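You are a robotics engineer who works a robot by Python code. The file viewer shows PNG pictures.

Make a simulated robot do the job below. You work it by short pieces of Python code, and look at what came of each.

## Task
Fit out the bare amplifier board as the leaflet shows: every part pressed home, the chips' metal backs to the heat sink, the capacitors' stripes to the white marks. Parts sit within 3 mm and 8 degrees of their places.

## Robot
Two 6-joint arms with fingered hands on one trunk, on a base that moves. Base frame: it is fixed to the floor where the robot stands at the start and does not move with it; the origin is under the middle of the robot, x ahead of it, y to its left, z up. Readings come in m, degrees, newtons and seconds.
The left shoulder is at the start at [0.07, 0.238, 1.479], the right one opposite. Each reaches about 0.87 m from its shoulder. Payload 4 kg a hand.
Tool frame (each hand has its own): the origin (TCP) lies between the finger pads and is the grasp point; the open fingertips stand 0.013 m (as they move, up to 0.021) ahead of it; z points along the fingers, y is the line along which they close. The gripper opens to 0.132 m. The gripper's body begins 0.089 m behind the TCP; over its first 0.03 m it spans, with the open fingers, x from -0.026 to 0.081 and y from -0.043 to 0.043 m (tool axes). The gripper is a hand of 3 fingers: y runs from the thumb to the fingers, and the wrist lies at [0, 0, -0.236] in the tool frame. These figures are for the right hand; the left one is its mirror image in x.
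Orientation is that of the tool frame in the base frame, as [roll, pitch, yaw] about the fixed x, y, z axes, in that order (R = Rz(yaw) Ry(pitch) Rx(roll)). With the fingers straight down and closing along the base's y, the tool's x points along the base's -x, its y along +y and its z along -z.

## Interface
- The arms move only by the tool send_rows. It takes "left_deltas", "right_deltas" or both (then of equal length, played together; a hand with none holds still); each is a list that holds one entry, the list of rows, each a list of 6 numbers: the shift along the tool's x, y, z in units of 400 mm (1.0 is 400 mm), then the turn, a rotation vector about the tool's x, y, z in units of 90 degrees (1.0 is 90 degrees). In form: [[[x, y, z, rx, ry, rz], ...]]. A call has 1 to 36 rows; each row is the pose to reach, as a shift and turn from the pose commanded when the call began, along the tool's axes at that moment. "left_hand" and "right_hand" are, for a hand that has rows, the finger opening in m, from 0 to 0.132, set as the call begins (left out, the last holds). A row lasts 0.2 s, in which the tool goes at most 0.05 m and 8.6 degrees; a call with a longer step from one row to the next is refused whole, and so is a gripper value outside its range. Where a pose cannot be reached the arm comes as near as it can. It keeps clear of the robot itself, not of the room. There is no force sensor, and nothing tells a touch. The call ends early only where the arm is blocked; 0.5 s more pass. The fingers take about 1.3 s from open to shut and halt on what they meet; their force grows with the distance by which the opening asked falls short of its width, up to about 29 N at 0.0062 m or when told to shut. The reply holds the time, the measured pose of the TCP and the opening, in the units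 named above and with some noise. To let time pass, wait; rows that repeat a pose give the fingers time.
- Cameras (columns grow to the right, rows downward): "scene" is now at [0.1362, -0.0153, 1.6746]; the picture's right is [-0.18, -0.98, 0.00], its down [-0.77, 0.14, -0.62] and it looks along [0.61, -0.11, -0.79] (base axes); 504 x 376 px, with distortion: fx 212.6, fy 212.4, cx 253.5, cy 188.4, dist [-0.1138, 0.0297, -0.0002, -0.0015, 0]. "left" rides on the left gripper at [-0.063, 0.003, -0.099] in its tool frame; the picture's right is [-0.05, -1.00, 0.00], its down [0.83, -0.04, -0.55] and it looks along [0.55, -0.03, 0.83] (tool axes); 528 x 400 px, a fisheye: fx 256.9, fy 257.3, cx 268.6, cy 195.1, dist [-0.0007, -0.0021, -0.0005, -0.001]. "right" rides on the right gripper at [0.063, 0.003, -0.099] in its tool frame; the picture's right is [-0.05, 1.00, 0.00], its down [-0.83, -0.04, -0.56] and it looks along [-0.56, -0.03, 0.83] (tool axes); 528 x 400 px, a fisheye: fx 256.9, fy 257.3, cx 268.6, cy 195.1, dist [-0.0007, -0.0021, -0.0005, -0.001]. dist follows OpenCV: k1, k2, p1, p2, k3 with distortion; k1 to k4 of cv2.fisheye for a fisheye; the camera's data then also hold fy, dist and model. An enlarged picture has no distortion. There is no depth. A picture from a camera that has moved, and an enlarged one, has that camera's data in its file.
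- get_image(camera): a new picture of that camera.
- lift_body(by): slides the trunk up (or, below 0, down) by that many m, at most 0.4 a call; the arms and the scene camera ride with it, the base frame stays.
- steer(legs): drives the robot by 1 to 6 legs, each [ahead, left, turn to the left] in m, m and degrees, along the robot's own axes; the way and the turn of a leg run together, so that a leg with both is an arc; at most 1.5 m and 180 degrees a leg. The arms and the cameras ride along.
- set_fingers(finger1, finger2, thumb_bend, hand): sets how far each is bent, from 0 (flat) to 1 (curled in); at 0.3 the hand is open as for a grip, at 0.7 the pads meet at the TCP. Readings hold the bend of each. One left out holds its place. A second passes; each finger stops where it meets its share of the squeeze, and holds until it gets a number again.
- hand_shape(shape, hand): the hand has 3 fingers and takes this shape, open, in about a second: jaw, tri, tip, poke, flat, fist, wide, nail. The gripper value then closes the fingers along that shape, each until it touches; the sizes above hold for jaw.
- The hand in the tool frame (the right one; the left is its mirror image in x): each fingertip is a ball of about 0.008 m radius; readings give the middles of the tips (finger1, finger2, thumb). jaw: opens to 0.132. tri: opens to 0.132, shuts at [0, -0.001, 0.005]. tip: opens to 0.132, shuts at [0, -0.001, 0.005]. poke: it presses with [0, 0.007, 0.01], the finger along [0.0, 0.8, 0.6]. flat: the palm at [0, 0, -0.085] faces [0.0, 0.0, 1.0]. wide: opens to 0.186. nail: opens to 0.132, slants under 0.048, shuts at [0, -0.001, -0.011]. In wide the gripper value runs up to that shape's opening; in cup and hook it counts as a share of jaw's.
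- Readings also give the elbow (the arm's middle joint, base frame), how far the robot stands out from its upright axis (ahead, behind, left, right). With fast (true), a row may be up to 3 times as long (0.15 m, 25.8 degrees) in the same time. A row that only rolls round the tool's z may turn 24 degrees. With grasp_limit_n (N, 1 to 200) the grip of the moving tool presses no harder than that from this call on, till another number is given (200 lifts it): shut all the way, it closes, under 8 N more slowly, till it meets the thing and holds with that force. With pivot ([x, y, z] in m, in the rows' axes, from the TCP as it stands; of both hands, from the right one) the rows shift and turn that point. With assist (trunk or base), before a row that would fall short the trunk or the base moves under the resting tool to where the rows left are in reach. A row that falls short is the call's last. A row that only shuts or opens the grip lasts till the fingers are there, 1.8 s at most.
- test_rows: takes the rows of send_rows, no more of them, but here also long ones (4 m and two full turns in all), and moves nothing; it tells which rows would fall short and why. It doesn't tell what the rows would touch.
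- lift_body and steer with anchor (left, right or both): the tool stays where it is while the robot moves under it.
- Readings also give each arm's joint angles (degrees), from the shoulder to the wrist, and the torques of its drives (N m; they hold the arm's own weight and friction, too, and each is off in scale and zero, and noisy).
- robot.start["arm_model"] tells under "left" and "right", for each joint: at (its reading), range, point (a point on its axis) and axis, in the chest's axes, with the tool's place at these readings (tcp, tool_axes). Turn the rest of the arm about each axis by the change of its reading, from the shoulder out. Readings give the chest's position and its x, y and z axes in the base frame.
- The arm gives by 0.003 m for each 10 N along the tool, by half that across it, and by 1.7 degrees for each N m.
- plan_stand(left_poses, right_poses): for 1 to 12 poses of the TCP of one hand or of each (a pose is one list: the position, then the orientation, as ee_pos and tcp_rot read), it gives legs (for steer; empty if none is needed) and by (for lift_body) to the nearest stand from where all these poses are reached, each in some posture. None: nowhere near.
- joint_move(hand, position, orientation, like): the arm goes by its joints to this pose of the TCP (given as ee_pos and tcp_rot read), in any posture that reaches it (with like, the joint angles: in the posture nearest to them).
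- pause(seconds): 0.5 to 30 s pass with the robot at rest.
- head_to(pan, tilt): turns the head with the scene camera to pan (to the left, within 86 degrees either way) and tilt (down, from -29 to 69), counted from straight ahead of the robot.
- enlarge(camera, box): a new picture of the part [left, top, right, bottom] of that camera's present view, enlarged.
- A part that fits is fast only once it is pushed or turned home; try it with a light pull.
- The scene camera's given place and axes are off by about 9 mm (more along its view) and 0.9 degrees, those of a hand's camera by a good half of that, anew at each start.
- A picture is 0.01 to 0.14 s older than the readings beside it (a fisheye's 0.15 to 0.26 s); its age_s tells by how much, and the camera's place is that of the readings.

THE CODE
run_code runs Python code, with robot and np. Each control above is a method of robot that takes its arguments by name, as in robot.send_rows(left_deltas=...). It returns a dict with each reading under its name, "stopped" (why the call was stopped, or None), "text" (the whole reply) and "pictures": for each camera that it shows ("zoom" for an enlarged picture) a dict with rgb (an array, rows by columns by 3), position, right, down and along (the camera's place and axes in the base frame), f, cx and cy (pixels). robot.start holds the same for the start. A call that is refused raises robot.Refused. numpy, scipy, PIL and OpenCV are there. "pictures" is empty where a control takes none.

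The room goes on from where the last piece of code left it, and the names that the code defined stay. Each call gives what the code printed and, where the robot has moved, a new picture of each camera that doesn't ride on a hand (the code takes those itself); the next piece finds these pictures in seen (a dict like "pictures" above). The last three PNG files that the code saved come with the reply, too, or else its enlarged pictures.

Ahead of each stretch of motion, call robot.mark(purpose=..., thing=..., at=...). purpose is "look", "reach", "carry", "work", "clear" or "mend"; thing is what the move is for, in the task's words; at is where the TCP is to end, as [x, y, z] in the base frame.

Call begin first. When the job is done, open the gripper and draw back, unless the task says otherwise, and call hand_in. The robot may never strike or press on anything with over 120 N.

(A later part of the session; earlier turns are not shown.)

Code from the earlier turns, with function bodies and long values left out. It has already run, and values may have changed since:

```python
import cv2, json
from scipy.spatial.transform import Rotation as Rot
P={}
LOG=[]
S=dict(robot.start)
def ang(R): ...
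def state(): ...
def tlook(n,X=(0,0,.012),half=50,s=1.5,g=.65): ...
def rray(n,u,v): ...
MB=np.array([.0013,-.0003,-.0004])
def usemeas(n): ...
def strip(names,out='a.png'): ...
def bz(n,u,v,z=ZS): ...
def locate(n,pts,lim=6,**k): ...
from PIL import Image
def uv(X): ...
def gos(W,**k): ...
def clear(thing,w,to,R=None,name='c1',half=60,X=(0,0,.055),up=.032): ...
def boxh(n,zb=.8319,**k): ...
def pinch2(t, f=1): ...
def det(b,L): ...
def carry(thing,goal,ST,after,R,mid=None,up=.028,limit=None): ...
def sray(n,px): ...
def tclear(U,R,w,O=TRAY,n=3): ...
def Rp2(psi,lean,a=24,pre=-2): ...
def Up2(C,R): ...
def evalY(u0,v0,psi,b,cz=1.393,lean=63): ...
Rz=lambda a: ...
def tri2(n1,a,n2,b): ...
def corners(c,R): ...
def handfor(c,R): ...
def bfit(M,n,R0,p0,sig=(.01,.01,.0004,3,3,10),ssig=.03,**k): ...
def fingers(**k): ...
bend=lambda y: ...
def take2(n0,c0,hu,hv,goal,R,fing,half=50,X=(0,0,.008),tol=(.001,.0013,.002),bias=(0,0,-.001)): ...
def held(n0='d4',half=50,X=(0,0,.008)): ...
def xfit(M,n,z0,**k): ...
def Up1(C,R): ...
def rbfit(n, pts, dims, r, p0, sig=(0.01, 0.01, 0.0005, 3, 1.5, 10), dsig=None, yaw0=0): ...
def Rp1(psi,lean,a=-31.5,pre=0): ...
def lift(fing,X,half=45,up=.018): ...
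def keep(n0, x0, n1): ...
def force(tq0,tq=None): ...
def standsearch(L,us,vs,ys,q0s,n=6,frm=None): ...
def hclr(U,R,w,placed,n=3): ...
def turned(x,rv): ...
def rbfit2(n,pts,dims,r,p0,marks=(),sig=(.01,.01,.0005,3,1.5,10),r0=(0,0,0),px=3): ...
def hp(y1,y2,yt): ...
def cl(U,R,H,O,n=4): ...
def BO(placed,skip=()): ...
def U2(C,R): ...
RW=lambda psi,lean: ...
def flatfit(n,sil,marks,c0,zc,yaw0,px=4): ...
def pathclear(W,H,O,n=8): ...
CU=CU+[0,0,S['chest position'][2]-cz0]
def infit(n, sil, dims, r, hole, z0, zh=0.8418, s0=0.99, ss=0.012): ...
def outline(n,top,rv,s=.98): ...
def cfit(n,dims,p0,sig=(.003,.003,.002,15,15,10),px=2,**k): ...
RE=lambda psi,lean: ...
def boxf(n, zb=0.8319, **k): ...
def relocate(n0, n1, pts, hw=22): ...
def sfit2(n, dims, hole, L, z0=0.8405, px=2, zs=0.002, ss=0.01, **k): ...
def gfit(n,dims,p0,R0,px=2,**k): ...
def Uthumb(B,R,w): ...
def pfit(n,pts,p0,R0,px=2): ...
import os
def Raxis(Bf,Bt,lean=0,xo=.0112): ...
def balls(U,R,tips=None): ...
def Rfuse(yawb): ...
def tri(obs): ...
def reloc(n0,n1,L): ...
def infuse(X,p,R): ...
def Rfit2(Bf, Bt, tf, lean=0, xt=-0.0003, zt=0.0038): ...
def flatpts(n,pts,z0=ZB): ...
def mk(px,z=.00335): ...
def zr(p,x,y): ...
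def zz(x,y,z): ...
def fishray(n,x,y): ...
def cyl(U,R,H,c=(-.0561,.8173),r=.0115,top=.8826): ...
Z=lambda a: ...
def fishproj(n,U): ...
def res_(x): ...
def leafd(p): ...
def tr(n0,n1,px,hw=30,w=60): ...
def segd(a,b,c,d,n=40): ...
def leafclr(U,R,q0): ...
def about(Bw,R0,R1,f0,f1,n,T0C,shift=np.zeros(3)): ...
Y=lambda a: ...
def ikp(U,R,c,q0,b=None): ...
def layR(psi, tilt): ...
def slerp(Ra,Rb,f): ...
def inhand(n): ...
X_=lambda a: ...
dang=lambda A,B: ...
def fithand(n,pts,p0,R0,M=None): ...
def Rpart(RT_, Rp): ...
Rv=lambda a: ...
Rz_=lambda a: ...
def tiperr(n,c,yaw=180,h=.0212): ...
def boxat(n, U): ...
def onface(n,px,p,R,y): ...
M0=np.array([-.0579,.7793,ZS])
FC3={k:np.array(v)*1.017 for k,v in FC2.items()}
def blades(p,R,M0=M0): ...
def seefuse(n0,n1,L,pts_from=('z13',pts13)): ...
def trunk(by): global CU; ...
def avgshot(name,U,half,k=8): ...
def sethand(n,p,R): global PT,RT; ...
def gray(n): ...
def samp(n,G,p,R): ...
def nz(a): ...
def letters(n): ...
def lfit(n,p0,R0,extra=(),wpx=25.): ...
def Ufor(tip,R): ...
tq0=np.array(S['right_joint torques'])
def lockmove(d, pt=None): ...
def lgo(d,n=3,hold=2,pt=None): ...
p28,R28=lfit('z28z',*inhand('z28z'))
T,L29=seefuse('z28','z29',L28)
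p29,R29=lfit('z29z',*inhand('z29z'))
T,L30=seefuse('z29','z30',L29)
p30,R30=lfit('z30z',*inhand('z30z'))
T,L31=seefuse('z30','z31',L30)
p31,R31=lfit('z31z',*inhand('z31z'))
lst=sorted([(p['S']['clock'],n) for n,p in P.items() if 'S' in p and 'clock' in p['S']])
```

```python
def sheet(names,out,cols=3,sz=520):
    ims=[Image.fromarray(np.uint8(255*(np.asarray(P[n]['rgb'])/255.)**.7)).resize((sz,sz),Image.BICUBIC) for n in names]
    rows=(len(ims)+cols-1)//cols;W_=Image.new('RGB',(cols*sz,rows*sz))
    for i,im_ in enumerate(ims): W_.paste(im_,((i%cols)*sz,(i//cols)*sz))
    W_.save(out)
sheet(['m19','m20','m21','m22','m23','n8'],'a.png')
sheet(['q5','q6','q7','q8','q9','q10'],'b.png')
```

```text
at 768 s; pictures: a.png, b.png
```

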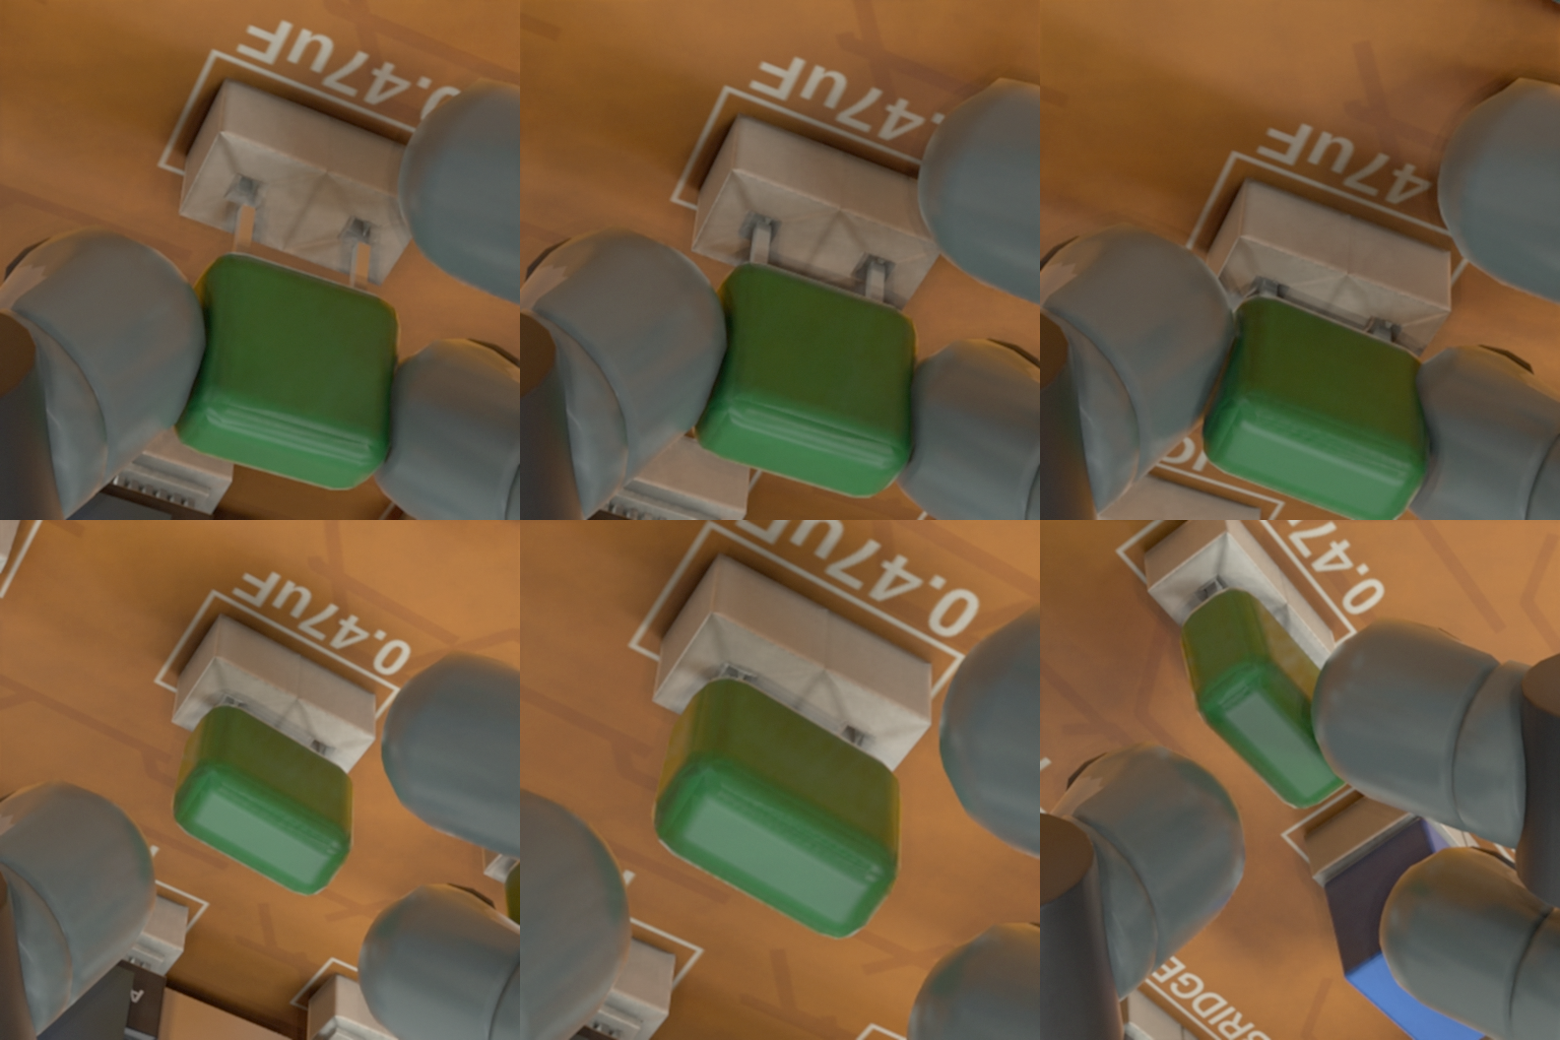

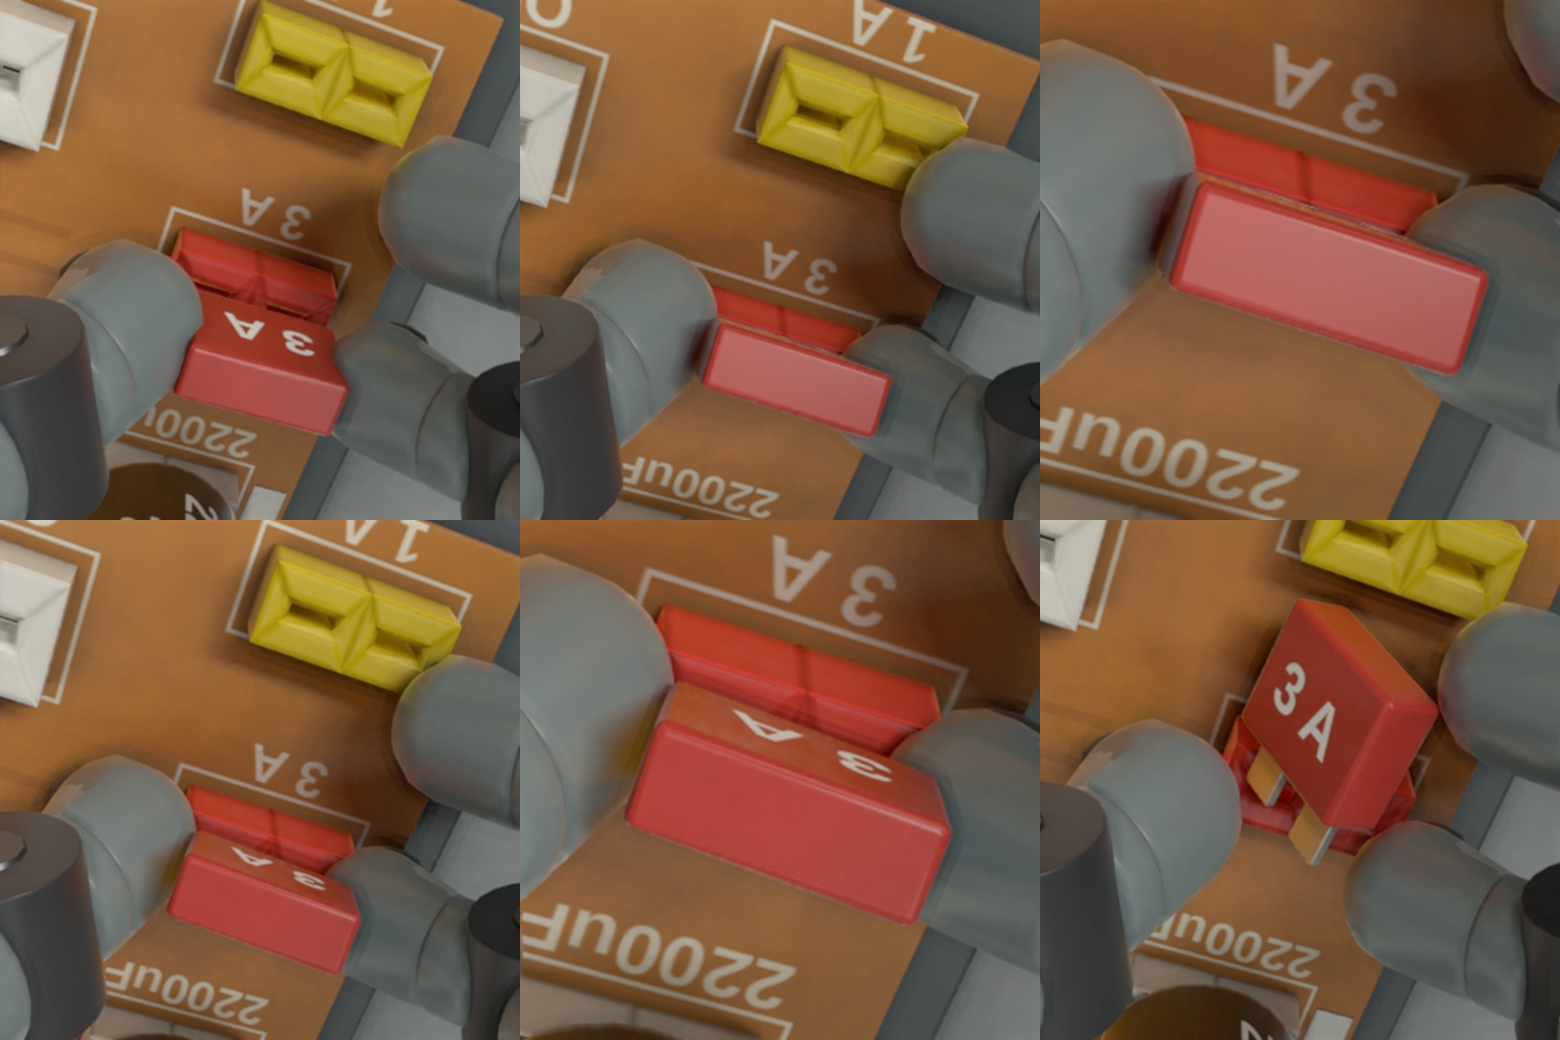

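```python
L31=[l for l in L31 if l[0][:2]!=(-.0455,.7851)]
T=locate('z31',L31);P['z31z']['T']=T.copy();p31,R31=lfit('z31z',p31,R31);blades(p31,R31);sethand('z31z',p31,R31);print(infuse(balls(T,P['z31']['CR']),p31,R31))
print(S['pictures'].keys(),{k:v for k,v in S['pictures']['right'].items() if k!='rgb'} if 'right' in S['pictures'] else None)
r=robot.get_image(camera='right');a=np.asarray(r['pictures']['right']['rgb']);print(r['pictures']['right'].get('age_s'))
Image.fromarray(a).resize((1056,800),Image.BICUBIC).save('a.png')
```

```text
z31 TCP in board frame [-0.0568  0.7675  0.856 ] minus reading [ 1.  -1.4  0.4] minus cmd [ 1.5 -8.2  2.8] rms 1.6
z31z res 0.091 Lo [7.4  0.91 0.57] Ro [-7.71  0.69  0.16] mid [-0.16  0.8   0.37] rot [12.1 -1.7  1. ]
[[ 31.8  34.8 -16. ]
 [ 14.    2.  -10.3]
 [-15.2   3.5  -9.6]]
dict_keys([]) None
0.204
at 768 s; pictures: a.png
```

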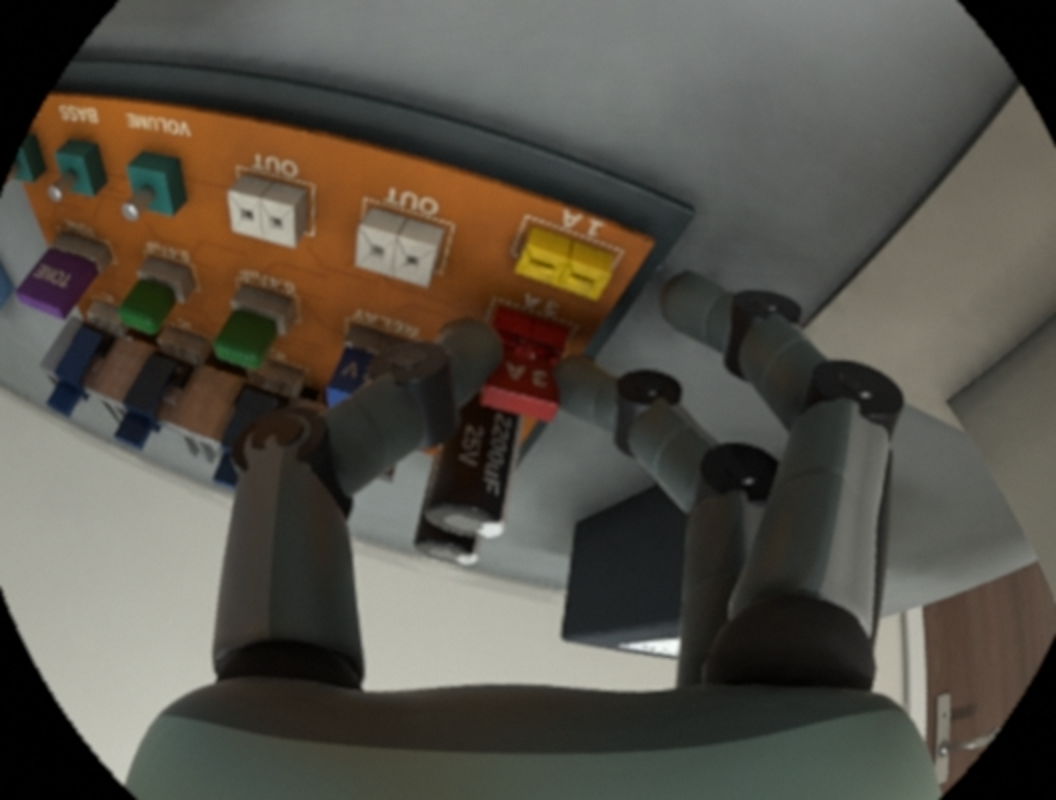

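```python
def raw():
    r=robot.get_image(camera='right');p=r['pictures']['right'];return np.asarray(p['rgb']),r.get('clock'),p.get('age_s')
def shift(a,b,box=(235,100,330,160)):
    x0,y0,x1,y1=box;f=lambda im:cv2.GaussianBlur(im[y0:y1,x0:x1].astype(np.float32).sum(2),(0,0),.8)
    W=np.eye(2,3,dtype=np.float32);cc,W=cv2.findTransformECC(f(a),f(b),W,cv2.MOTION_AFFINE,(3,200,1e-7),None,1)
    c=np.array([267-x0,170-y0,1.]);d=W@c-c[:2];return f'dx {d[0]*.52:.2f} dy {d[1]*.52:.2f} mm, scale {(W[0,0]-1)*134:.2f} mm'
a0=raw()
gos([CU+[0,.0021,.0001]],n=1,hold=0,quiet=True);print(S['clock'])
seq=[raw() for i in range(3)]
for s_ in seq: print(s_[1:],shift(a0[0],s_[0]))
state()
T,L32=seefuse('z31','z32',L31);blades(*inhand('z32z'))
p32,R32=lfit('z32z',p31,Rot.from_euler('x',-8,degrees=True)*R31);blades(p32,R32);print(S['right_fingertips'],force(tq0))
s_=raw();print(s_[1:],shift(a0[0],s_[0]))
```

```text
768.6
(None, 0.217) dx 0.34 dy -0.60 mm, scale 1.33 mm
(None, 0.217) dx 0.34 dy -0.60 mm, scale 1.37 mm
(None, 0.217) dx 0.34 dy -0.60 mm, scale 1.35 mm
cmd [-0.0583  0.7778  0.8533] meas-cmd mm [-1.8 -6.5  1.7] ang [-66.24  20.56  12.9 ] w 0.0437 q [12.8, -6.4, 0.0, 69.5, -20.2, -63.8, -76.2] t 768.6
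7 marks [(np.int64(711), np.int64(627)), (np.int64(855), np.int64(393)), (np.int64(475), np.int64(259)), (np.int64(380), np.int64(389)), (np.int64(766), np.int64(516)), (np.int64(123), np.int64(263)), (np.int64(57), np.int64(327))]
z32 TCP in board frame [-0.0571  0.7695  0.8556] minus reading [ 1.7 -1.6  1. ] minus cmd [ 1.2 -8.4  2.3] rms 1.9
Lo [7.12 2.87 0.25] Ro [-7.99  2.63 -0.18] mid [-0.43  2.75  0.03] rot [12.2 -1.7  1. ]
z32z res 0.752 Lo [ 4.28  4.03 -0.4 ] Ro [-9.1  -3.   -0.55] mid [-2.41  0.51 -0.47] rot [ 3.3  0.  27.7]
[[0.0124, 0.0406, 0.005], [-0.0117, 0.0103, 0.0053], [0.0003, -0.0165, 0.0046]] [-0.   0.6 -1.5]
(None, 0.217) dx 0.34 dy -0.60 mm, scale 1.32 mm
at 769 s; pictures: scene, z32.png, z32z.png
```

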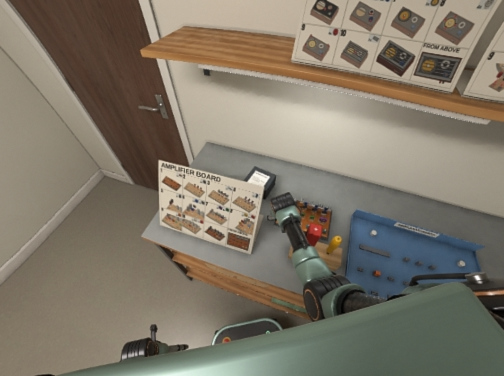

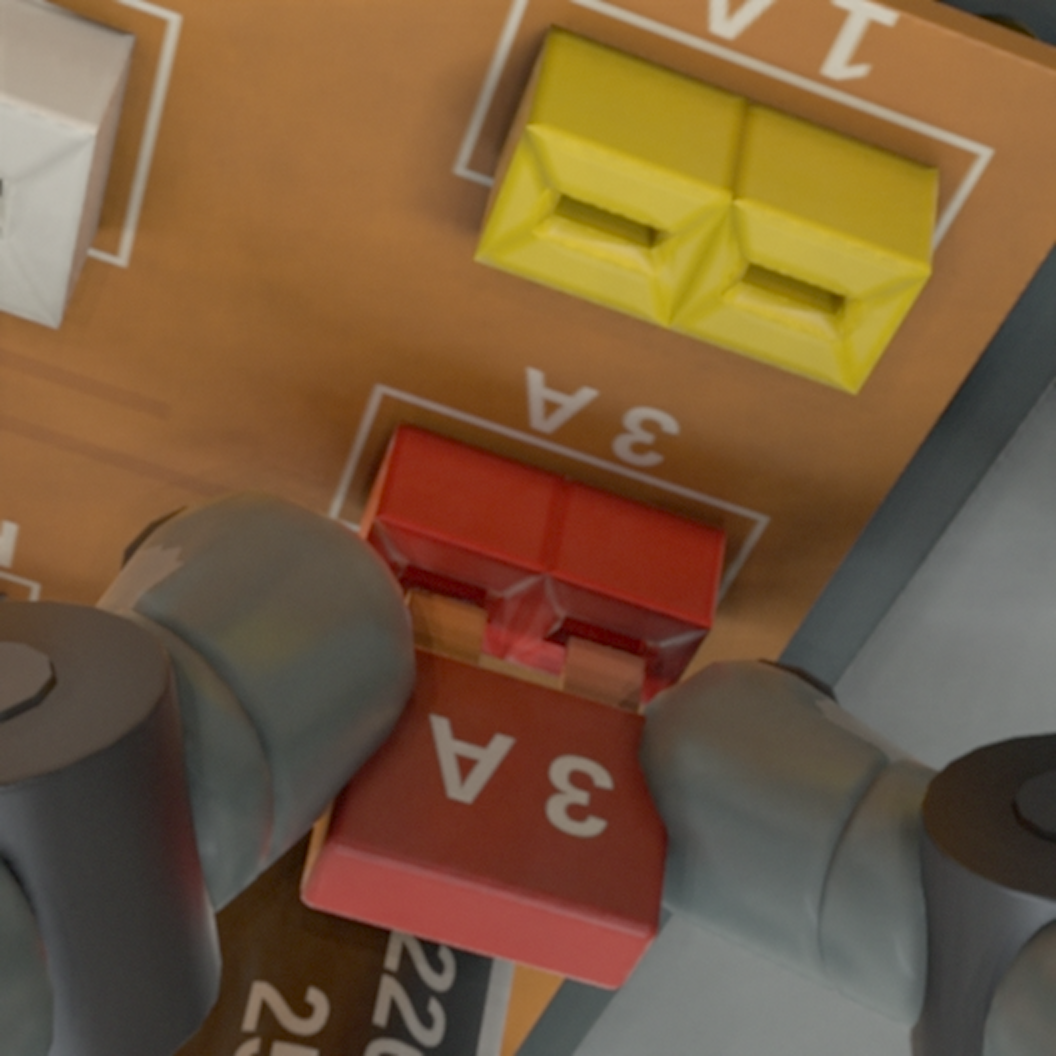

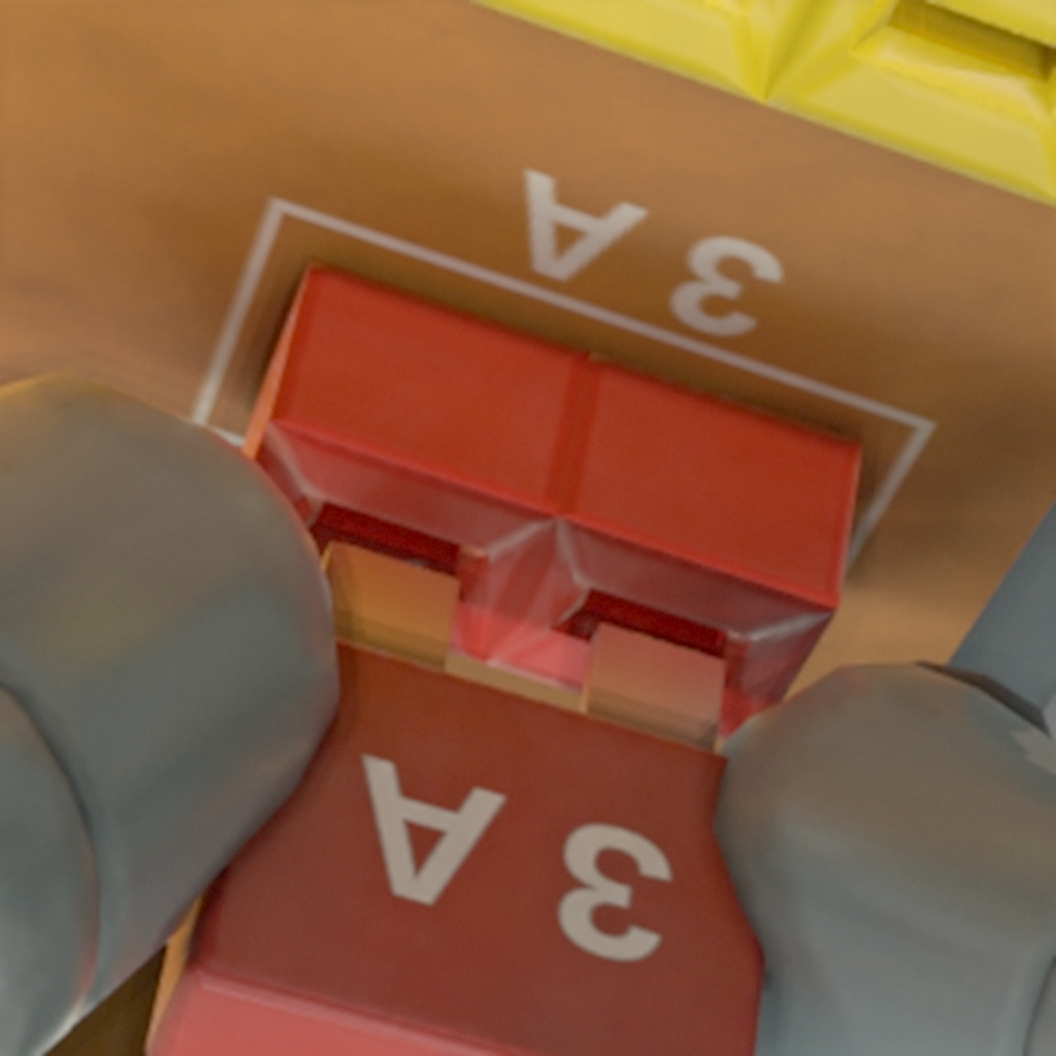

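```python
pts32=[('A1',(361,754)),('A2',(506,794)),('A3',(393,894)),('A4',(432,906)),('31',(671,879)),('32',(661,933)),('Lo',(331,541)),('Li',(459,577)),('Ri',(599,620)),('Ro',(726,660)),('fb',(190,965))]
p32,R32=pfit('z32z',[(FC3[k],px) for k,px in pts32],p31,R29);blades(p32,R32)
p32,R32=lfit('z32z',p32,R32,extra=pts32[6:],wpx=50);blades(p32,R32);sethand('z32z',p32,R32);print(infuse(balls(T,P['z32']['CR']),p32,R32))
D={'z32z':([(331,541),(459,577),(599,620),(726,660)],[(323,503),(460,546),(592,590),(727,632)],[(555,628)]),
'z29z':([(334,521),(463,562),(602,608),(727,648)],[(342,487),(475,532),(605,573),(735,617)],[(306,526),(476,582),(568,612)]),
'z28z':([(345,494),(476,534),(616,576),(745,615)],[(347,448),(483,492),(615,537),(750,580)],[(313,490),(582,578)]),
'z24z':([(366,447),(490,490),(629,541),(752,585)],[(342,458),(476,502),(607,546),(740,588)],[(310,500),(577,587)]),
'z23z':([(381,449),(506,495),(643,549),(766,592)],[(390,382),(520,428),(650,468),(780,515)],[(355,425),(523,482),(615,508),(778,565)])}
for n,(tp,ne,fe) in D.items():
    f=lambda L_:[((bz(n,*px)-M0[:2])*1000).round(2).tolist() for px in L_]
    o,d=rray(n,*tp[1]);print(n,'elev',np.degrees(np.arcsin(-d[2]/np.linalg.norm(d))).round(1),'\n tips',f(tp),'\n near',f(ne),'\n far',f(fe))
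```

```text
z32z rms px 1.4 top [-0.059   0.7805  0.8639]
 width [-1.   -0.03 -0.02] thick [ 0.03 -1.   -0.01] up [-0.02 -0.01  1.  ]
Lo [ 6.91  1.71 -0.54] Ro [-8.2   1.32 -0.74] mid [-0.64  1.51 -0.64] rot [ 0.7 -1.   1.5]
z32z res 0.118 Lo [ 7.    1.15 -0.08] Ro [-8.11  0.86 -0.27] mid [-0.56  1.01 -0.17] rot [ 1.2 -0.9  1.1]
[[ 31.7  33.3 -23.1]
 [ 12.4   2.  -10.9]
 [-16.9   3.5 -10.7]]
z32z elev 39.5 
 tips [[6.95, 0.7], [2.19, 0.38], [-3.12, 0.23], [-8.02, 0.14]] 
 near [[7.75, -1.15], [2.65, -1.26], [-2.37, -1.24], [-7.51, -1.37]] 
 far [[-1.82, 1.43]]
z29z elev 39.8 
 tips [[7.5, 0.7], [2.58, 0.64], [-2.81, 0.67], [-7.7, 0.63]] 
 near [[7.72, -1.23], [2.66, -1.16], [-2.29, -1.24], [-7.37, -1.17]] 
 far [[8.36, 1.45], [1.83, 1.49], [-1.75, 1.49]]
z28z elev 40.2 
 tips [[7.16, 1.27], [2.24, 1.11], [-3.05, 0.9], [-7.99, 0.71]] 
 near [[7.74, -1.12], [2.67, -1.18], [-2.34, -1.11], [-7.49, -1.2]] 
 far [[8.27, 1.61], [-1.97, 1.59]]
z24z elev 41.2 
 tips [[7.33, -2.24], [2.63, -2.2], [-2.76, -2.0], [-7.58, -1.89]] 
 near [[7.97, -1.26], [2.9, -1.34], [-2.13, -1.36], [-7.24, -1.52]] 
 far [[8.44, 1.49], [-1.85, 1.33]]
z23z elev 41.2 
 tips [[7.08, 2.43], [2.07, 2.62], [-3.56, 3.03], [-8.59, 3.1]] 
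 near [[7.76, -1.2], [2.69, -1.12], [-2.34, -1.36], [-7.55, -1.23]] 
 far [[8.32, 1.64], [1.71, 1.63], [-1.86, 1.35], [-8.46, 1.43]]
at 769 s; pictures: none, as the robot has not moved
```

```python
gos([CU+[.0011,.0011,-.0003]],n=2,hold=1)
T,L33=seefuse('z32','z33',L32);blades(*inhand('z33z'))
p33,R33=lfit('z33z',p32+[.0005,.001,0],Rot.from_euler('x',-4,degrees=True)*R32);blades(p33,R33);print(S['right_fingertips'],force(tq0))
```

```text
cmd [-0.0572  0.7789  0.853 ] meas-cmd mm [-0.7 -7.   2.2] ang [-66.31  20.53  12.97] w 0.0427 q [12.7, -6.1, 0.0, 69.7, -19.9, -63.8, -76.4] t 769.7
7 marks [(np.int64(745), np.int64(626)), (np.int64(896), np.int64(390)), (np.int64(516), np.int64(255)), (np.int64(414), np.int64(386)), (np.int64(800), np.int64(514)), (np.int64(158), np.int64(260)), (np.int64(94), np.int64(324))]
z33 TCP in board frame [-0.0552  0.7705  0.8557] minus reading [ 1.4 -1.1  1. ] minus cmd [ 2.  -8.5  2.7] rms 2.0
Lo [8.87 2.16 0.05] Ro [-6.25  1.89 -0.11] mid [ 1.31  2.02 -0.03] rot [ 1.2 -0.8  1. ]
z33z res 1.13 Lo [  0.22 -20.1   17.73] Ro [ -6.46 -32.56  23.08] mid [ -3.12 -26.33  20.4 ] rot [ 5.1 27.8 57.3]
[[0.0124, 0.0406, 0.005], [-0.012, 0.0117, 0.0069], [0.0004, -0.0159, 0.0041]] [ 1.2 -0.3 -0.6]
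at 770 s; pictures: scene, z33.png, z33z.png
```

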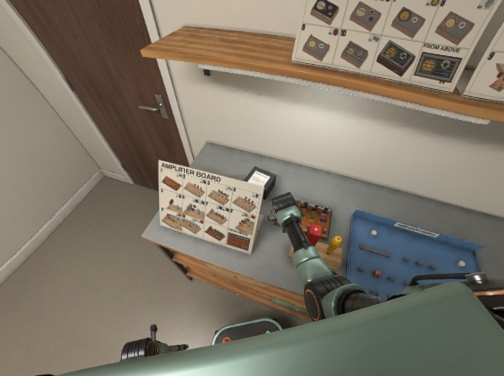

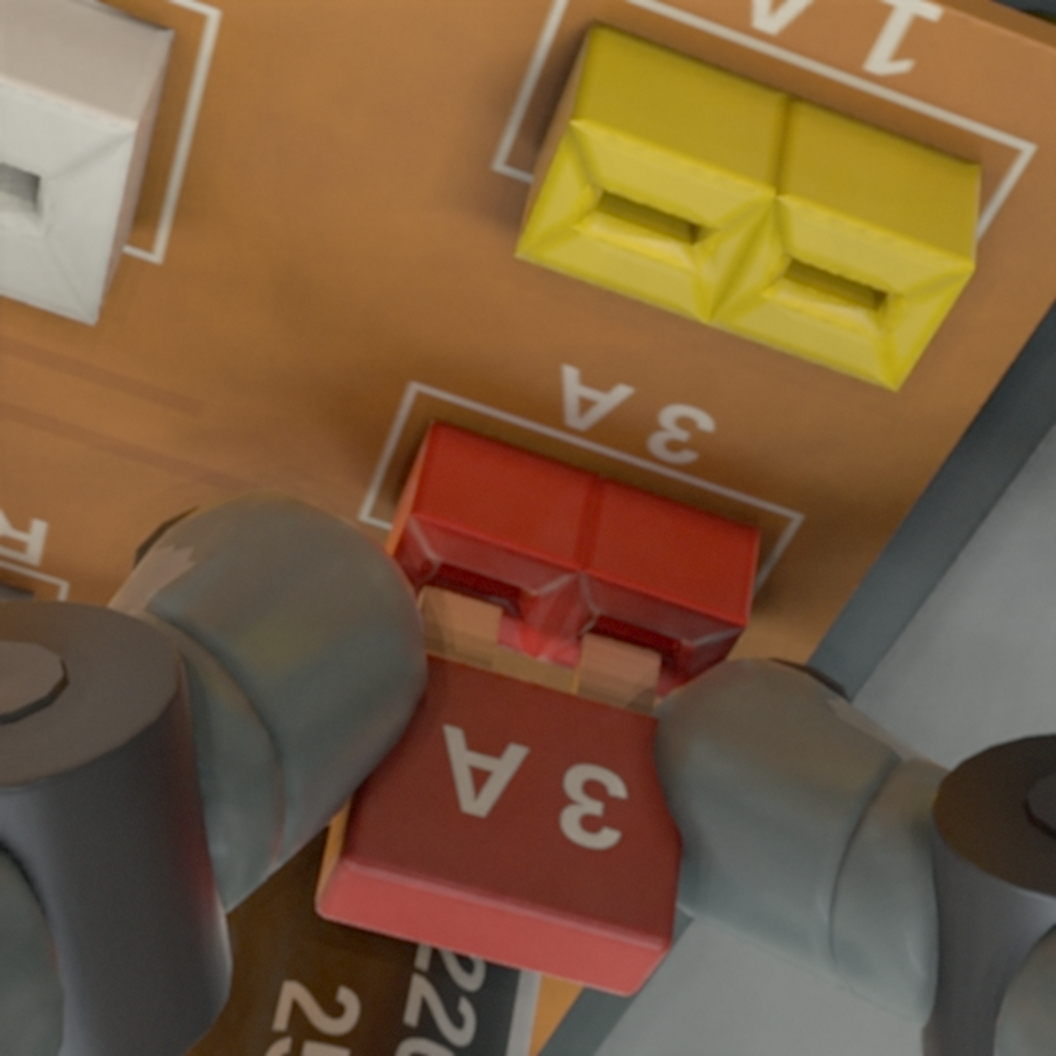

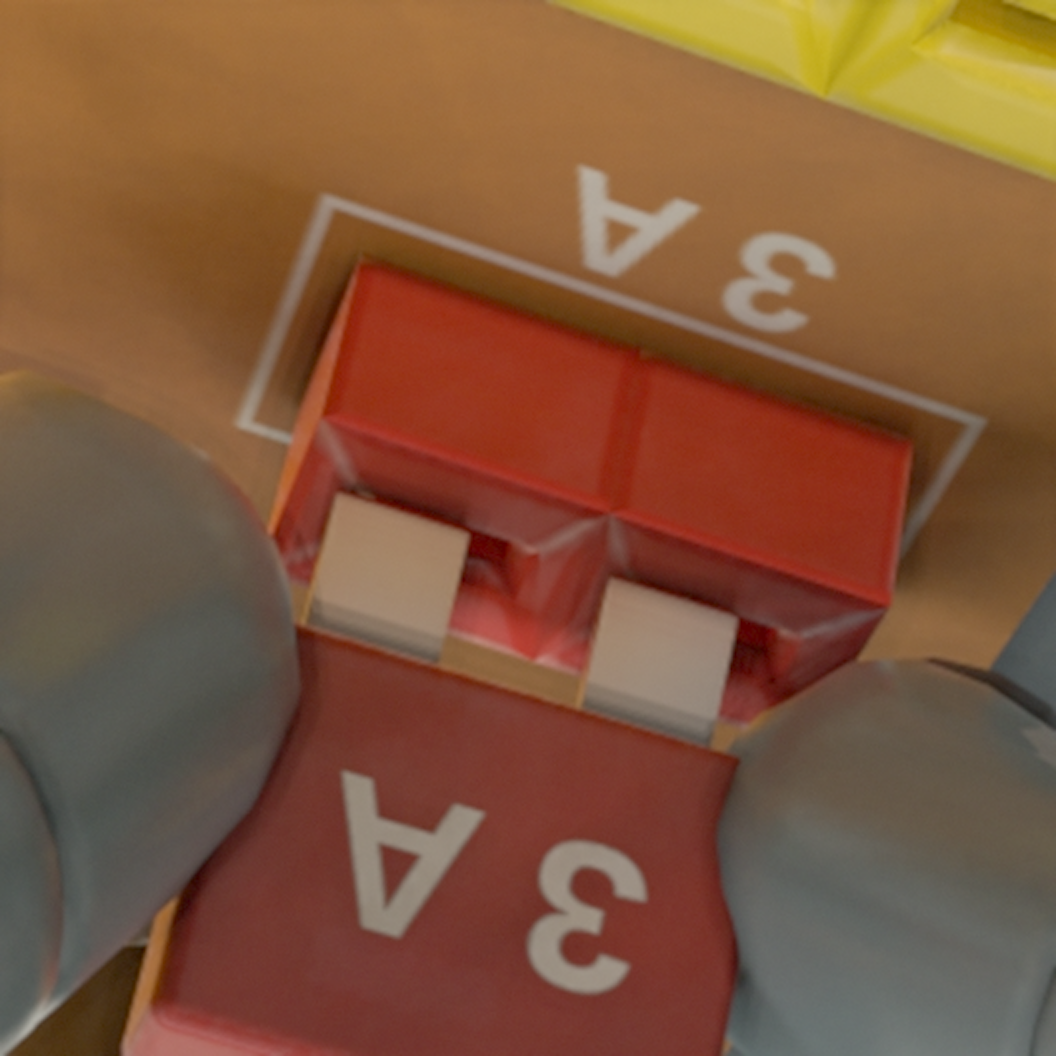

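```python
names=[]
for i in range(3):
    n=f'j{i}';tlook(n,X=(0,0,.011),half=40,s=1,g=.6);usemeas(n);names.append(n)
strip(names)
```

```text
at 770 s; pictures: a.png
```

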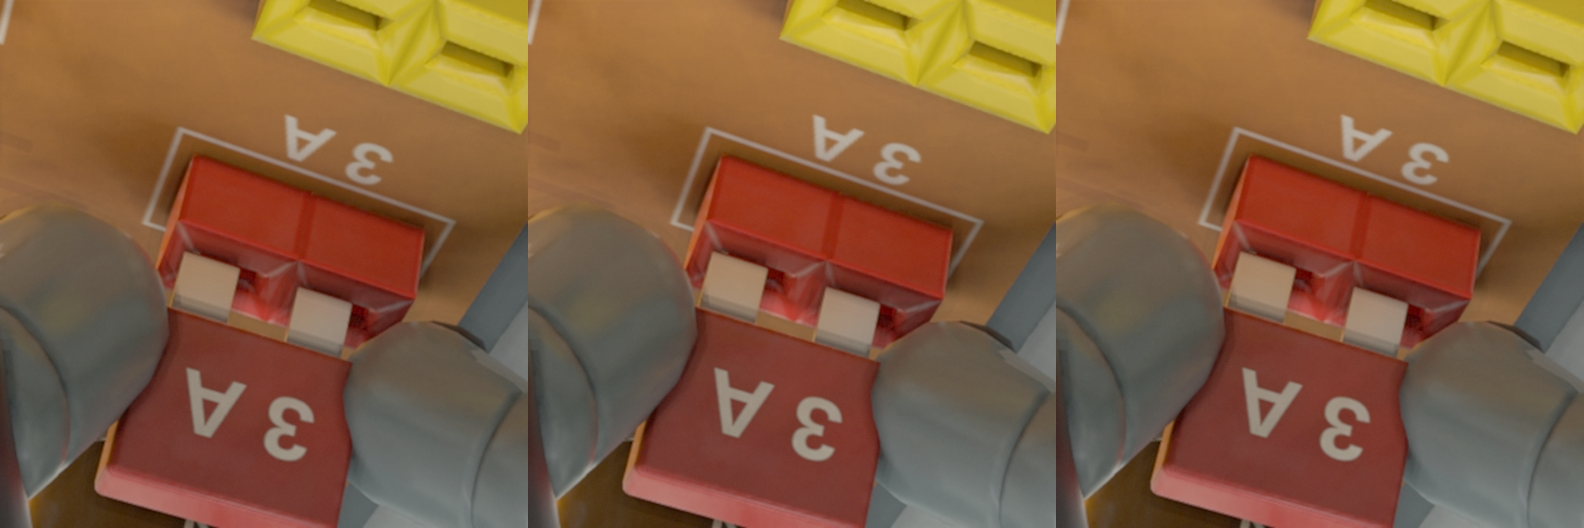

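```python
sheet(['q2','d3','q3','o4','o5','o6'],'a.png')
print([(c,n) for c,n in lst if 620<c<730])
```

```text
[(620.4, 'd5'), (620.4, 'q15'), (620.4, 'q16'), (620.4, 'w1'), (624.2, 'r1'), (625.2, 'r2'), (626.5, 'r3'), (626.5, 'r3b'), (629.3, 'r4'), (629.3, 'r4b'), (631.1, 'r5'), (632.0, 'r6'), (632.5, 'r7'), (632.5, 'w2'), (635.5, 'r8'), (637.2, 'r9'), (641.2, 's1'), (643.1, 's2'), (644.4, 's3'), (645.3, 's4'), (646.2, 's5'), (647.1, 's6'), (648.9, 's7'), (650.5, 's8'), (653.2, 's9'), (654.5, 's10'), (656.6, 's11'), (658.7, 's12'), (658.7, 's12b'), (658.7, 'w3'), (663.4, 't1'), (664.6, 't2'), (667.1, 't3'), (669.1, 't4'), (670.4, 't5'), (674.0, 'u1'), (675.4, 'u2'), (676.7, 'u3'), (678.9, 'u4'), (681.3, 'u5'), (684.3, 'v1'), (686.6, 'v2'), (687.8, 'v3'), (691.5, 'v4'), (693.2, 'v5'), (694.3, 'v6'), (695.8, 'v7'), (697.1, 'v8'), (698.6, 'v10'), (698.6, 'v9'), (700.3, 'v11'), (700.3, 'v12'), (704.6, 'x1'), (706.1, 'x2'), (707.0, 'x3'), (709.2, 'x4'), (711.0, 'x5'), (721.0, 'y4'), (728.4, 'z1'), (728.4, 'z2')]
at 770 s; pictures: a.png
```

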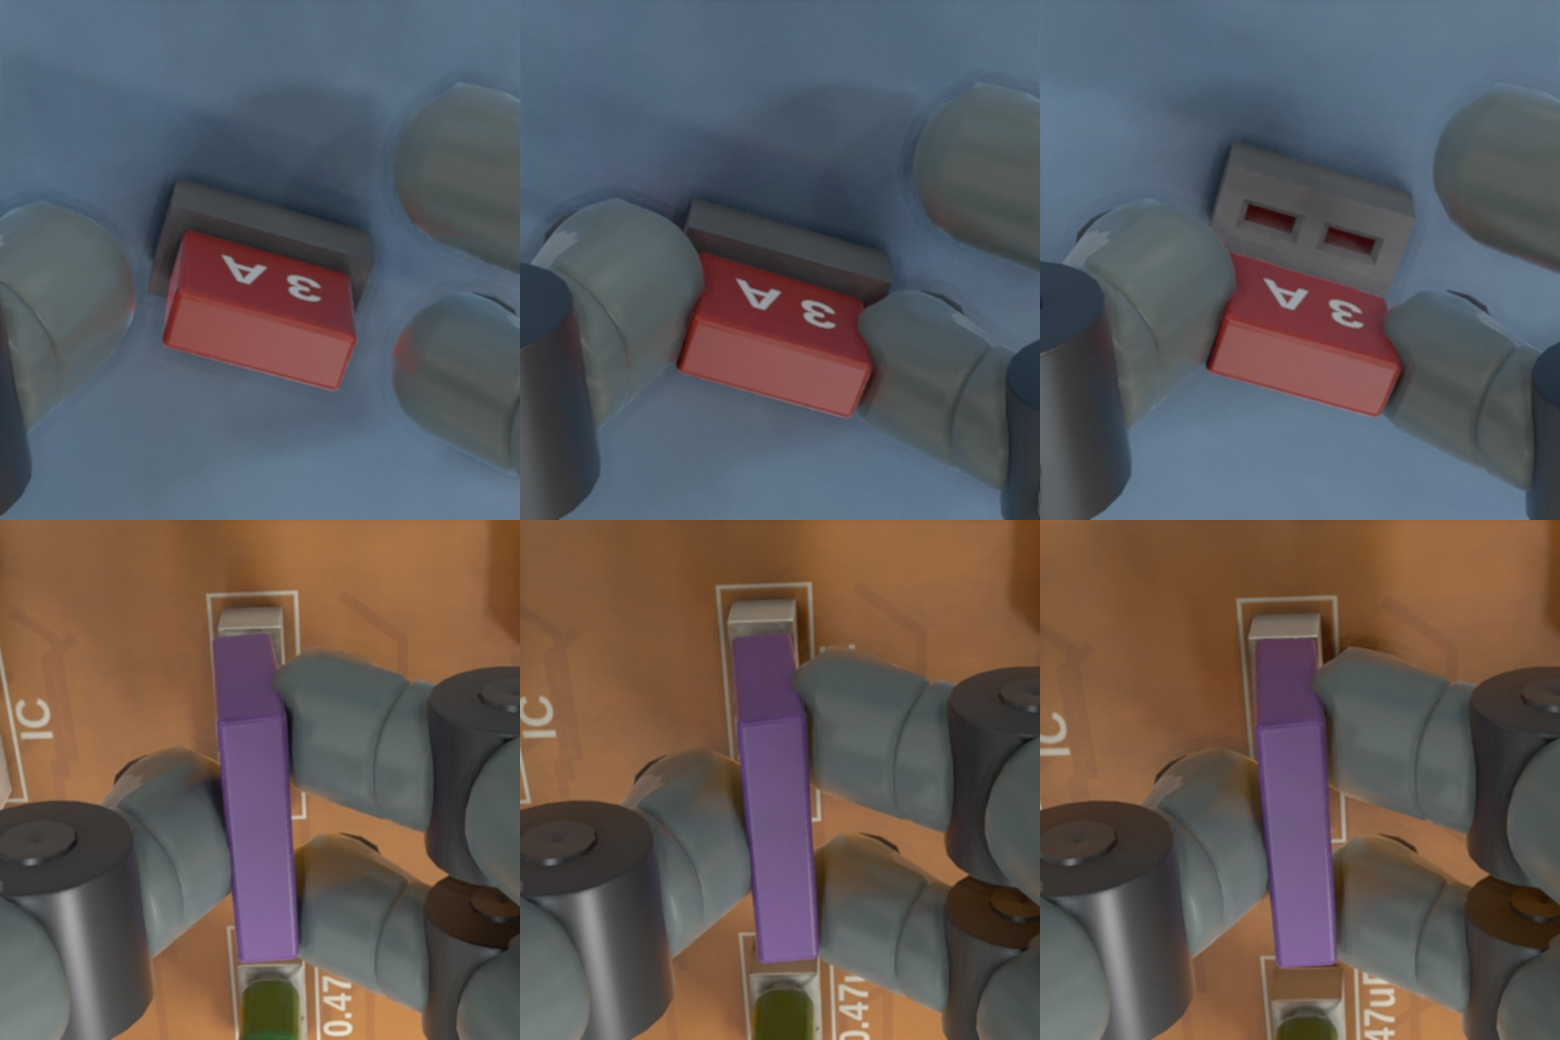

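```python
print([(c,n) for c,n in lst if 280<c<468])
for l in LOG:
    if 'right_fingertips' in l and 300<l['clock']<461:
        U=uv(np.array(l['right_ee_pos']));R=Rot.from_euler('xyz',l['right_tcp_rot'],degrees=True).as_matrix()
        print(l['clock'],(U+MB).round(3),ang(R).round(0),(np.array(l['right_fingertips'])[:,1]*1000).round(0).tolist(),l['right_shape'][:3])
```

```text
[(312.9, 'b1'), (314.3, 'b2'), (316.1, 'b3'), (319.9, 'b4'), (327.3, 'b5'), (329.0, 'b6'), (331.5, 'b7'), (333.5, 'b8'), (335.8, 'b9'), (387.7, 'f1'), (389.4, 'f2'), (390.7, 'f3'), (392.8, 'f4'), (398.8, 'f5'), (402.0, 'f6'), (406.1, 'f7'), (407.9, 'f8'), (410.3, 'f9'), (414.6, 'g1'), (416.7, 'g2'), (418.1, 'g3'), (424.0, 'e1'), (435.9, 'e2'), (437.8, 'e3'), (441.8, 'e4'), (447.5, 'p1')]
300.4 [-0.055  0.862  0.861] [-82.  -3.   2.] [17.0, 12.0, -13.0] tip
302.2 [-0.055  0.863  0.865] [-82.  -3.   0.] [19.0, 12.0, -15.0] tip
304.0 [-0.055  0.862  0.865] [-82.  -3.   1.] [26.0, 24.0, -25.0] tip
305.5 [-0.051  0.846  0.921] [-82.  -3.   1.] [26.0, 24.0, -25.0] tip
306.5 [-0.05   0.848  0.95 ] [-82.  -3.   1.] [26.0, 24.0, -25.0] tip
308.2 [0.186 0.777 0.951] [-104.   -3.    1.] [26.0, 24.0, -25.0] tip
312.9 [0.613 0.571 0.891] [-90.  -0.  -1.] [26.0, 24.0, -25.0] tip
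314.3 [0.608 0.571 0.86 ] [-90.  -0.  -1.] [26.0, 24.0, -25.0] tip
315.0 [0.612 0.571 0.859] [-90.  -0.  -1.] [26.0, 24.0, -25.0] tip
316.1 [0.612 0.57  0.859] [-90.  -0.  -1.] [17.0, 15.0, -17.0] tip
319.9 [0.302 0.766 0.937] [-90.  -0.  -1.] [16.0, 15.0, -14.0] tip
321.5 [0.253 0.861 0.937] [-85.  -0.  -1.] [16.0, 15.0, -14.0] tip
323.8 [0.017 0.804 0.931] [-89.   0.  -1.] [16.0, 16.0, -14.0] tip
325.3 [-0.049  0.78   0.932] [-82.   0.  -1.] [16.0, 16.0, -14.0] tip
327.3 [-0.054  0.817  0.882] [-89.   0.  -0.] [16.0, 15.0, -14.0] tip
329.0 [-0.054  0.819  0.875] [-87.  -1.   0.] [16.0, 15.0, -14.0] tip
331.5 [-0.054  0.817  0.869] [-87.  -1.   1.] [16.0, 15.0, -15.0] tip
333.5 [-0.055  0.818  0.872] [-87.  -1.   0.] [18.0, 15.0, -15.0] tip
334.6 [-0.056  0.82   0.873] [-87.  -1.   1.] [25.0, 24.0, -25.0] tip
335.8 [-0.043  0.831  0.924] [-87.  -1.   1.] [25.0, 24.0, -25.0] tip
337.2 [0.033 0.808 0.925] [-91.  -1.   1.] [25.0, 24.0, -25.0] tip
342.1 [0.356 0.575 0.866] [-1. -2. -0.] [17.0, 17.0, -18.0] tip
343.6 [0.361 0.573 0.848] [-1. -2. -0.] [17.0, 17.0, -18.0] tip
345.0 [0.361 0.573 0.848] [-1. -2. -0.] [9.0, 9.0, -10.0] tip
348.2 [0.17  0.806 0.922] [-13.  -2.   0.] [10.0, 9.0, -11.0] tip
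349.6 [0.004 0.832 0.922] [-0. -2. -0.] [10.0, 9.0, -11.0] tip
351.1 [-0.02   0.854  0.871] [-0. -2. -0.] [10.0, 9.0, -11.0] tip
352.8 [-0.022  0.856  0.865] [ 1. -4. -0.] [9.0, 9.0, -11.0] tip
354.5 [-0.021  0.856  0.857] [ 1. -4. -0.] [9.0, 8.0, -9.0] tip
356.1 [-0.021  0.856  0.856] [ 1. -3. -0.] [9.0, 8.0, -8.0] tip
357.8 [-0.021  0.856  0.86 ] [ 1. -4. -0.] [8.0, 8.0, -9.0] tip
359.3 [-0.021  0.855  0.86 ] [ 1. -4. -0.] [15.0, 15.0, -16.0] tip
360.8 [-0.017  0.834  0.918] [-0. -0. -0.] [15.0, 15.0, -16.0] tip
362.8 [0.307 0.815 0.92 ] [-14.   0.  -0.] [15.0, 15.0, -16.0] tip
366.6 [0.547 0.568 0.868] [-1. -1. -0.] [22.0, 22.0, -22.0] tip
368.4 [0.545 0.573 0.844] [-1. -1. -0.] [22.0, 22.0, -22.0] tip
369.0 [0.546 0.569 0.846] [-1. -1. -0.] [22.0, 22.0, -22.0] tip
370.4 [0.545 0.57  0.846] [-1. -1. -0.] [14.0, 15.0, -14.0] tip
373.9 [0.271 0.802 0.925] [-15.  -1.   0.] [11.0, 12.0, -11.0] tip
375.7 [0.023 0.805 0.927] [ 1. -1. -0.] [11.0, 12.0, -11.0] tip
377.4 [-0.013  0.81   0.871] [ 0. -1. -0.] [11.0, 12.0, -11.0] tip
378.9 [0.02  0.806 0.927] [ 0. -0.  0.] [22.0, 22.0, -23.0] tip
380.7 [0.261 0.804 0.928] [-15.  -0.   0.] [22.0, 22.0, -23.0] tip
384.3 [0.536 0.62  0.92 ] [-3.  0.  0.] [22.0, 22.0, -23.0] tip
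385.9 [0.601 0.638 0.917] [-2.  0.  0.] [22.0, 22.0, -23.0] tip
387.7 [0.584 0.622 0.862] [-13.  -2.   0.] [17.0, 17.0, -18.0] tip
389.4 [0.583 0.623 0.84 ] [-12.  -2.   0.] [17.0, 17.0, -18.0] tip
390.7 [0.584 0.623 0.838] [-12.  -2.   0.] [5.0, 13.0, -11.0] tip
392.8 [0.57  0.612 0.871] [-12.  -2.   0.] [8.0, 12.0, -13.0] tip
398.8 [0.514 0.576 0.858] [-131.  -88.   25.] [10.0, 14.0, -14.0] tip
400.7 [0.514 0.574 0.845] [-131.  -88.   25.] [10.0, 12.0, -14.0] tip
402.0 [0.514 0.574 0.845] [-131.  -87.   25.] [18.0, 18.0, -19.0] tip
406.1 [0.505 0.575 0.85 ] [-151.   15.   -0.] [18.0, 18.0, -19.0] tip
407.9 [0.507 0.577 0.842] [-151.   15.    0.] [17.0, 18.0, -19.0] tip
409.1 [0.507 0.577 0.842] [-151.   15.    0.] [17.0, 9.0, -15.0] fin
410.3 [0.508 0.576 0.855] [-151.   15.   -0.] [19.0, 12.0, -15.0] fin
414.6 [0.549 0.57  0.86 ] [-133.  -86.   25.] [19.0, 10.0, -14.0] fin
416.7 [0.547 0.569 0.848] [-132.  -86.   23.] [19.0, 10.0, -16.0] fin
418.1 [0.547 0.568 0.848] [-132.  -86.   23.] [20.0, 20.0, -21.0] tip
424.0 [0.547 0.574 0.866] [-1. -1.  0.] [22.0, 22.0, -23.0] tip
425.7 [0.545 0.57  0.846] [-1. -1.  0.] [22.0, 22.0, -23.0] tip
427.0 [0.545 0.57  0.846] [-1. -1.  0.] [13.0, 13.0, -14.0] fin
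428.1 [0.547 0.569 0.864] [-1. -1.  0.] [13.0, 13.0, -14.0] fin
431.4 [0.326 0.812 0.925] [-14.  -1.   0.] [13.0, 13.0, -14.0] fin
433.3 [0.029 0.804 0.925] [ 1. -1. -0.] [13.0, 13.0, -14.0] fin
435.9 [-0.018  0.812  0.87 ] [ 0. -1. -0.] [13.0, 13.0, -14.0] fin
437.8 [-0.019  0.812  0.86 ] [-0. -1.  0.] [13.0, 13.0, -14.0] fin
439.1 [-0.018  0.812  0.859] [-0. -1.  0.] [13.0, 13.0, -14.0] fin
441.8 [-0.018  0.809  0.85 ] [-0. -1.  1.] [9.0, 10.0, -16.0] fin
442.9 [-0.018  0.811  0.851] [-0. -2.  0.] [12.0, 12.0, -14.0] fin
443.8 [-0.018  0.811  0.851] [-0. -2.  0.] [20.0, 18.0, -21.0] tip
445.4 [-0.017  0.793  0.875] [0. 0. 0.] [21.0, 20.0, -22.0] tip
447.5 [-0.018  0.794  0.875] [0. 2. 1.] [21.0, 20.0, -21.0] tip
449.1 [0.004 0.791 0.916] [ 0. -0.  0.] [21.0, 20.0, -21.0] tip
453.2 [0.292 0.648 0.866] [-33.  -1.  -0.] [16.0, 15.0, -16.0] tip
455.4 [0.293 0.652 0.846] [-32.  -3.  12.] [16.0, 15.0, -16.0] tip
456.6 [0.294 0.651 0.849] [-32.  -3.  12.] [9.0, 15.0, -11.0] fin
457.7 [0.294 0.65  0.865] [-32.  -3.  12.] [8.0, 15.0, -11.0] fin
at 770 s; pictures: none, as the robot has not moved
```

```python
T,L34=seefuse('z33','z34',L33);os.remove('z34z.png') if False else None
pts34=[('A1',(340,769)),('A2',(487,811)),('A3',(361,928)),('A4',(400,940)),('31',(648,903)),('32',(630,963)),('Lo',(338,491)),('Li',(470,533)),('Ri',(609,578)),('Ro',(739,618)),('fb',(150,1003))]
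p34,R34=pfit('z34z',[(FC3[k],px) for k,px in pts34],p32,R28);blades(p34,R34)
p34,R34=lfit('z34z',p34,R34,extra=pts34[6:],wpx=50);blades(p34,R34);sethand('z34z',p34,R34)
tipsNow=[[0.0124, 0.0406, 0.005], [-0.012, 0.0110, 0.0055], [0.0, -0.0168, 0.0042]]
print(infuse(balls(T,P['z34']['CR'],tipsNow),p34,R34));print(balls(T,P['z34']['CR'],tipsNow))
print(set(l.get('right_shape') for l in LOG))
os.remove('z34.png')
```

```text
7 marks [(np.int64(741), np.int64(626)), (np.int64(891), np.int64(391)), (np.int64(512), np.int64(256)), (np.int64(410), np.int64(386)), (np.int64(796), np.int64(514)), (np.int64(154), np.int64(260)), (np.int64(90), np.int64(325))]
z34 TCP in board frame [-0.0554  0.7703  0.8558] minus reading [ 1.2 -1.3  1. ] minus cmd [ 1.8 -8.6  2.8] rms 2.0
z34z rms px 1.3 top [-0.0566  0.7841  0.8636]
 width [-1.   -0.01 -0.  ] thick [ 0.01 -0.97  0.25] up [-0.    0.25  0.97]
Lo [ 9.05 -0.43 -0.28] Ro [-6.07 -0.61 -0.25] mid [ 1.49 -0.52 -0.27] rot [-14.5  -0.2   0.7]
z34z res 0.136 Lo [ 9.02 -0.21 -0.35] Ro [-6.09 -0.59 -0.35] mid [ 1.47 -0.4  -0.35] rot [-14.5  -0.4   1.4]
[[ 32.2  29.2 -31.4]
 [ 13.6   2.4 -11.2]
 [-16.7   4.3 -10.4]]
[[-0.0879  0.7473  0.8403]
 [-0.0701  0.7788  0.8532]
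 [-0.0399  0.7779  0.8546]]
{'tip', 'fingers'}
at 770 s; pictures: z34z.png
```

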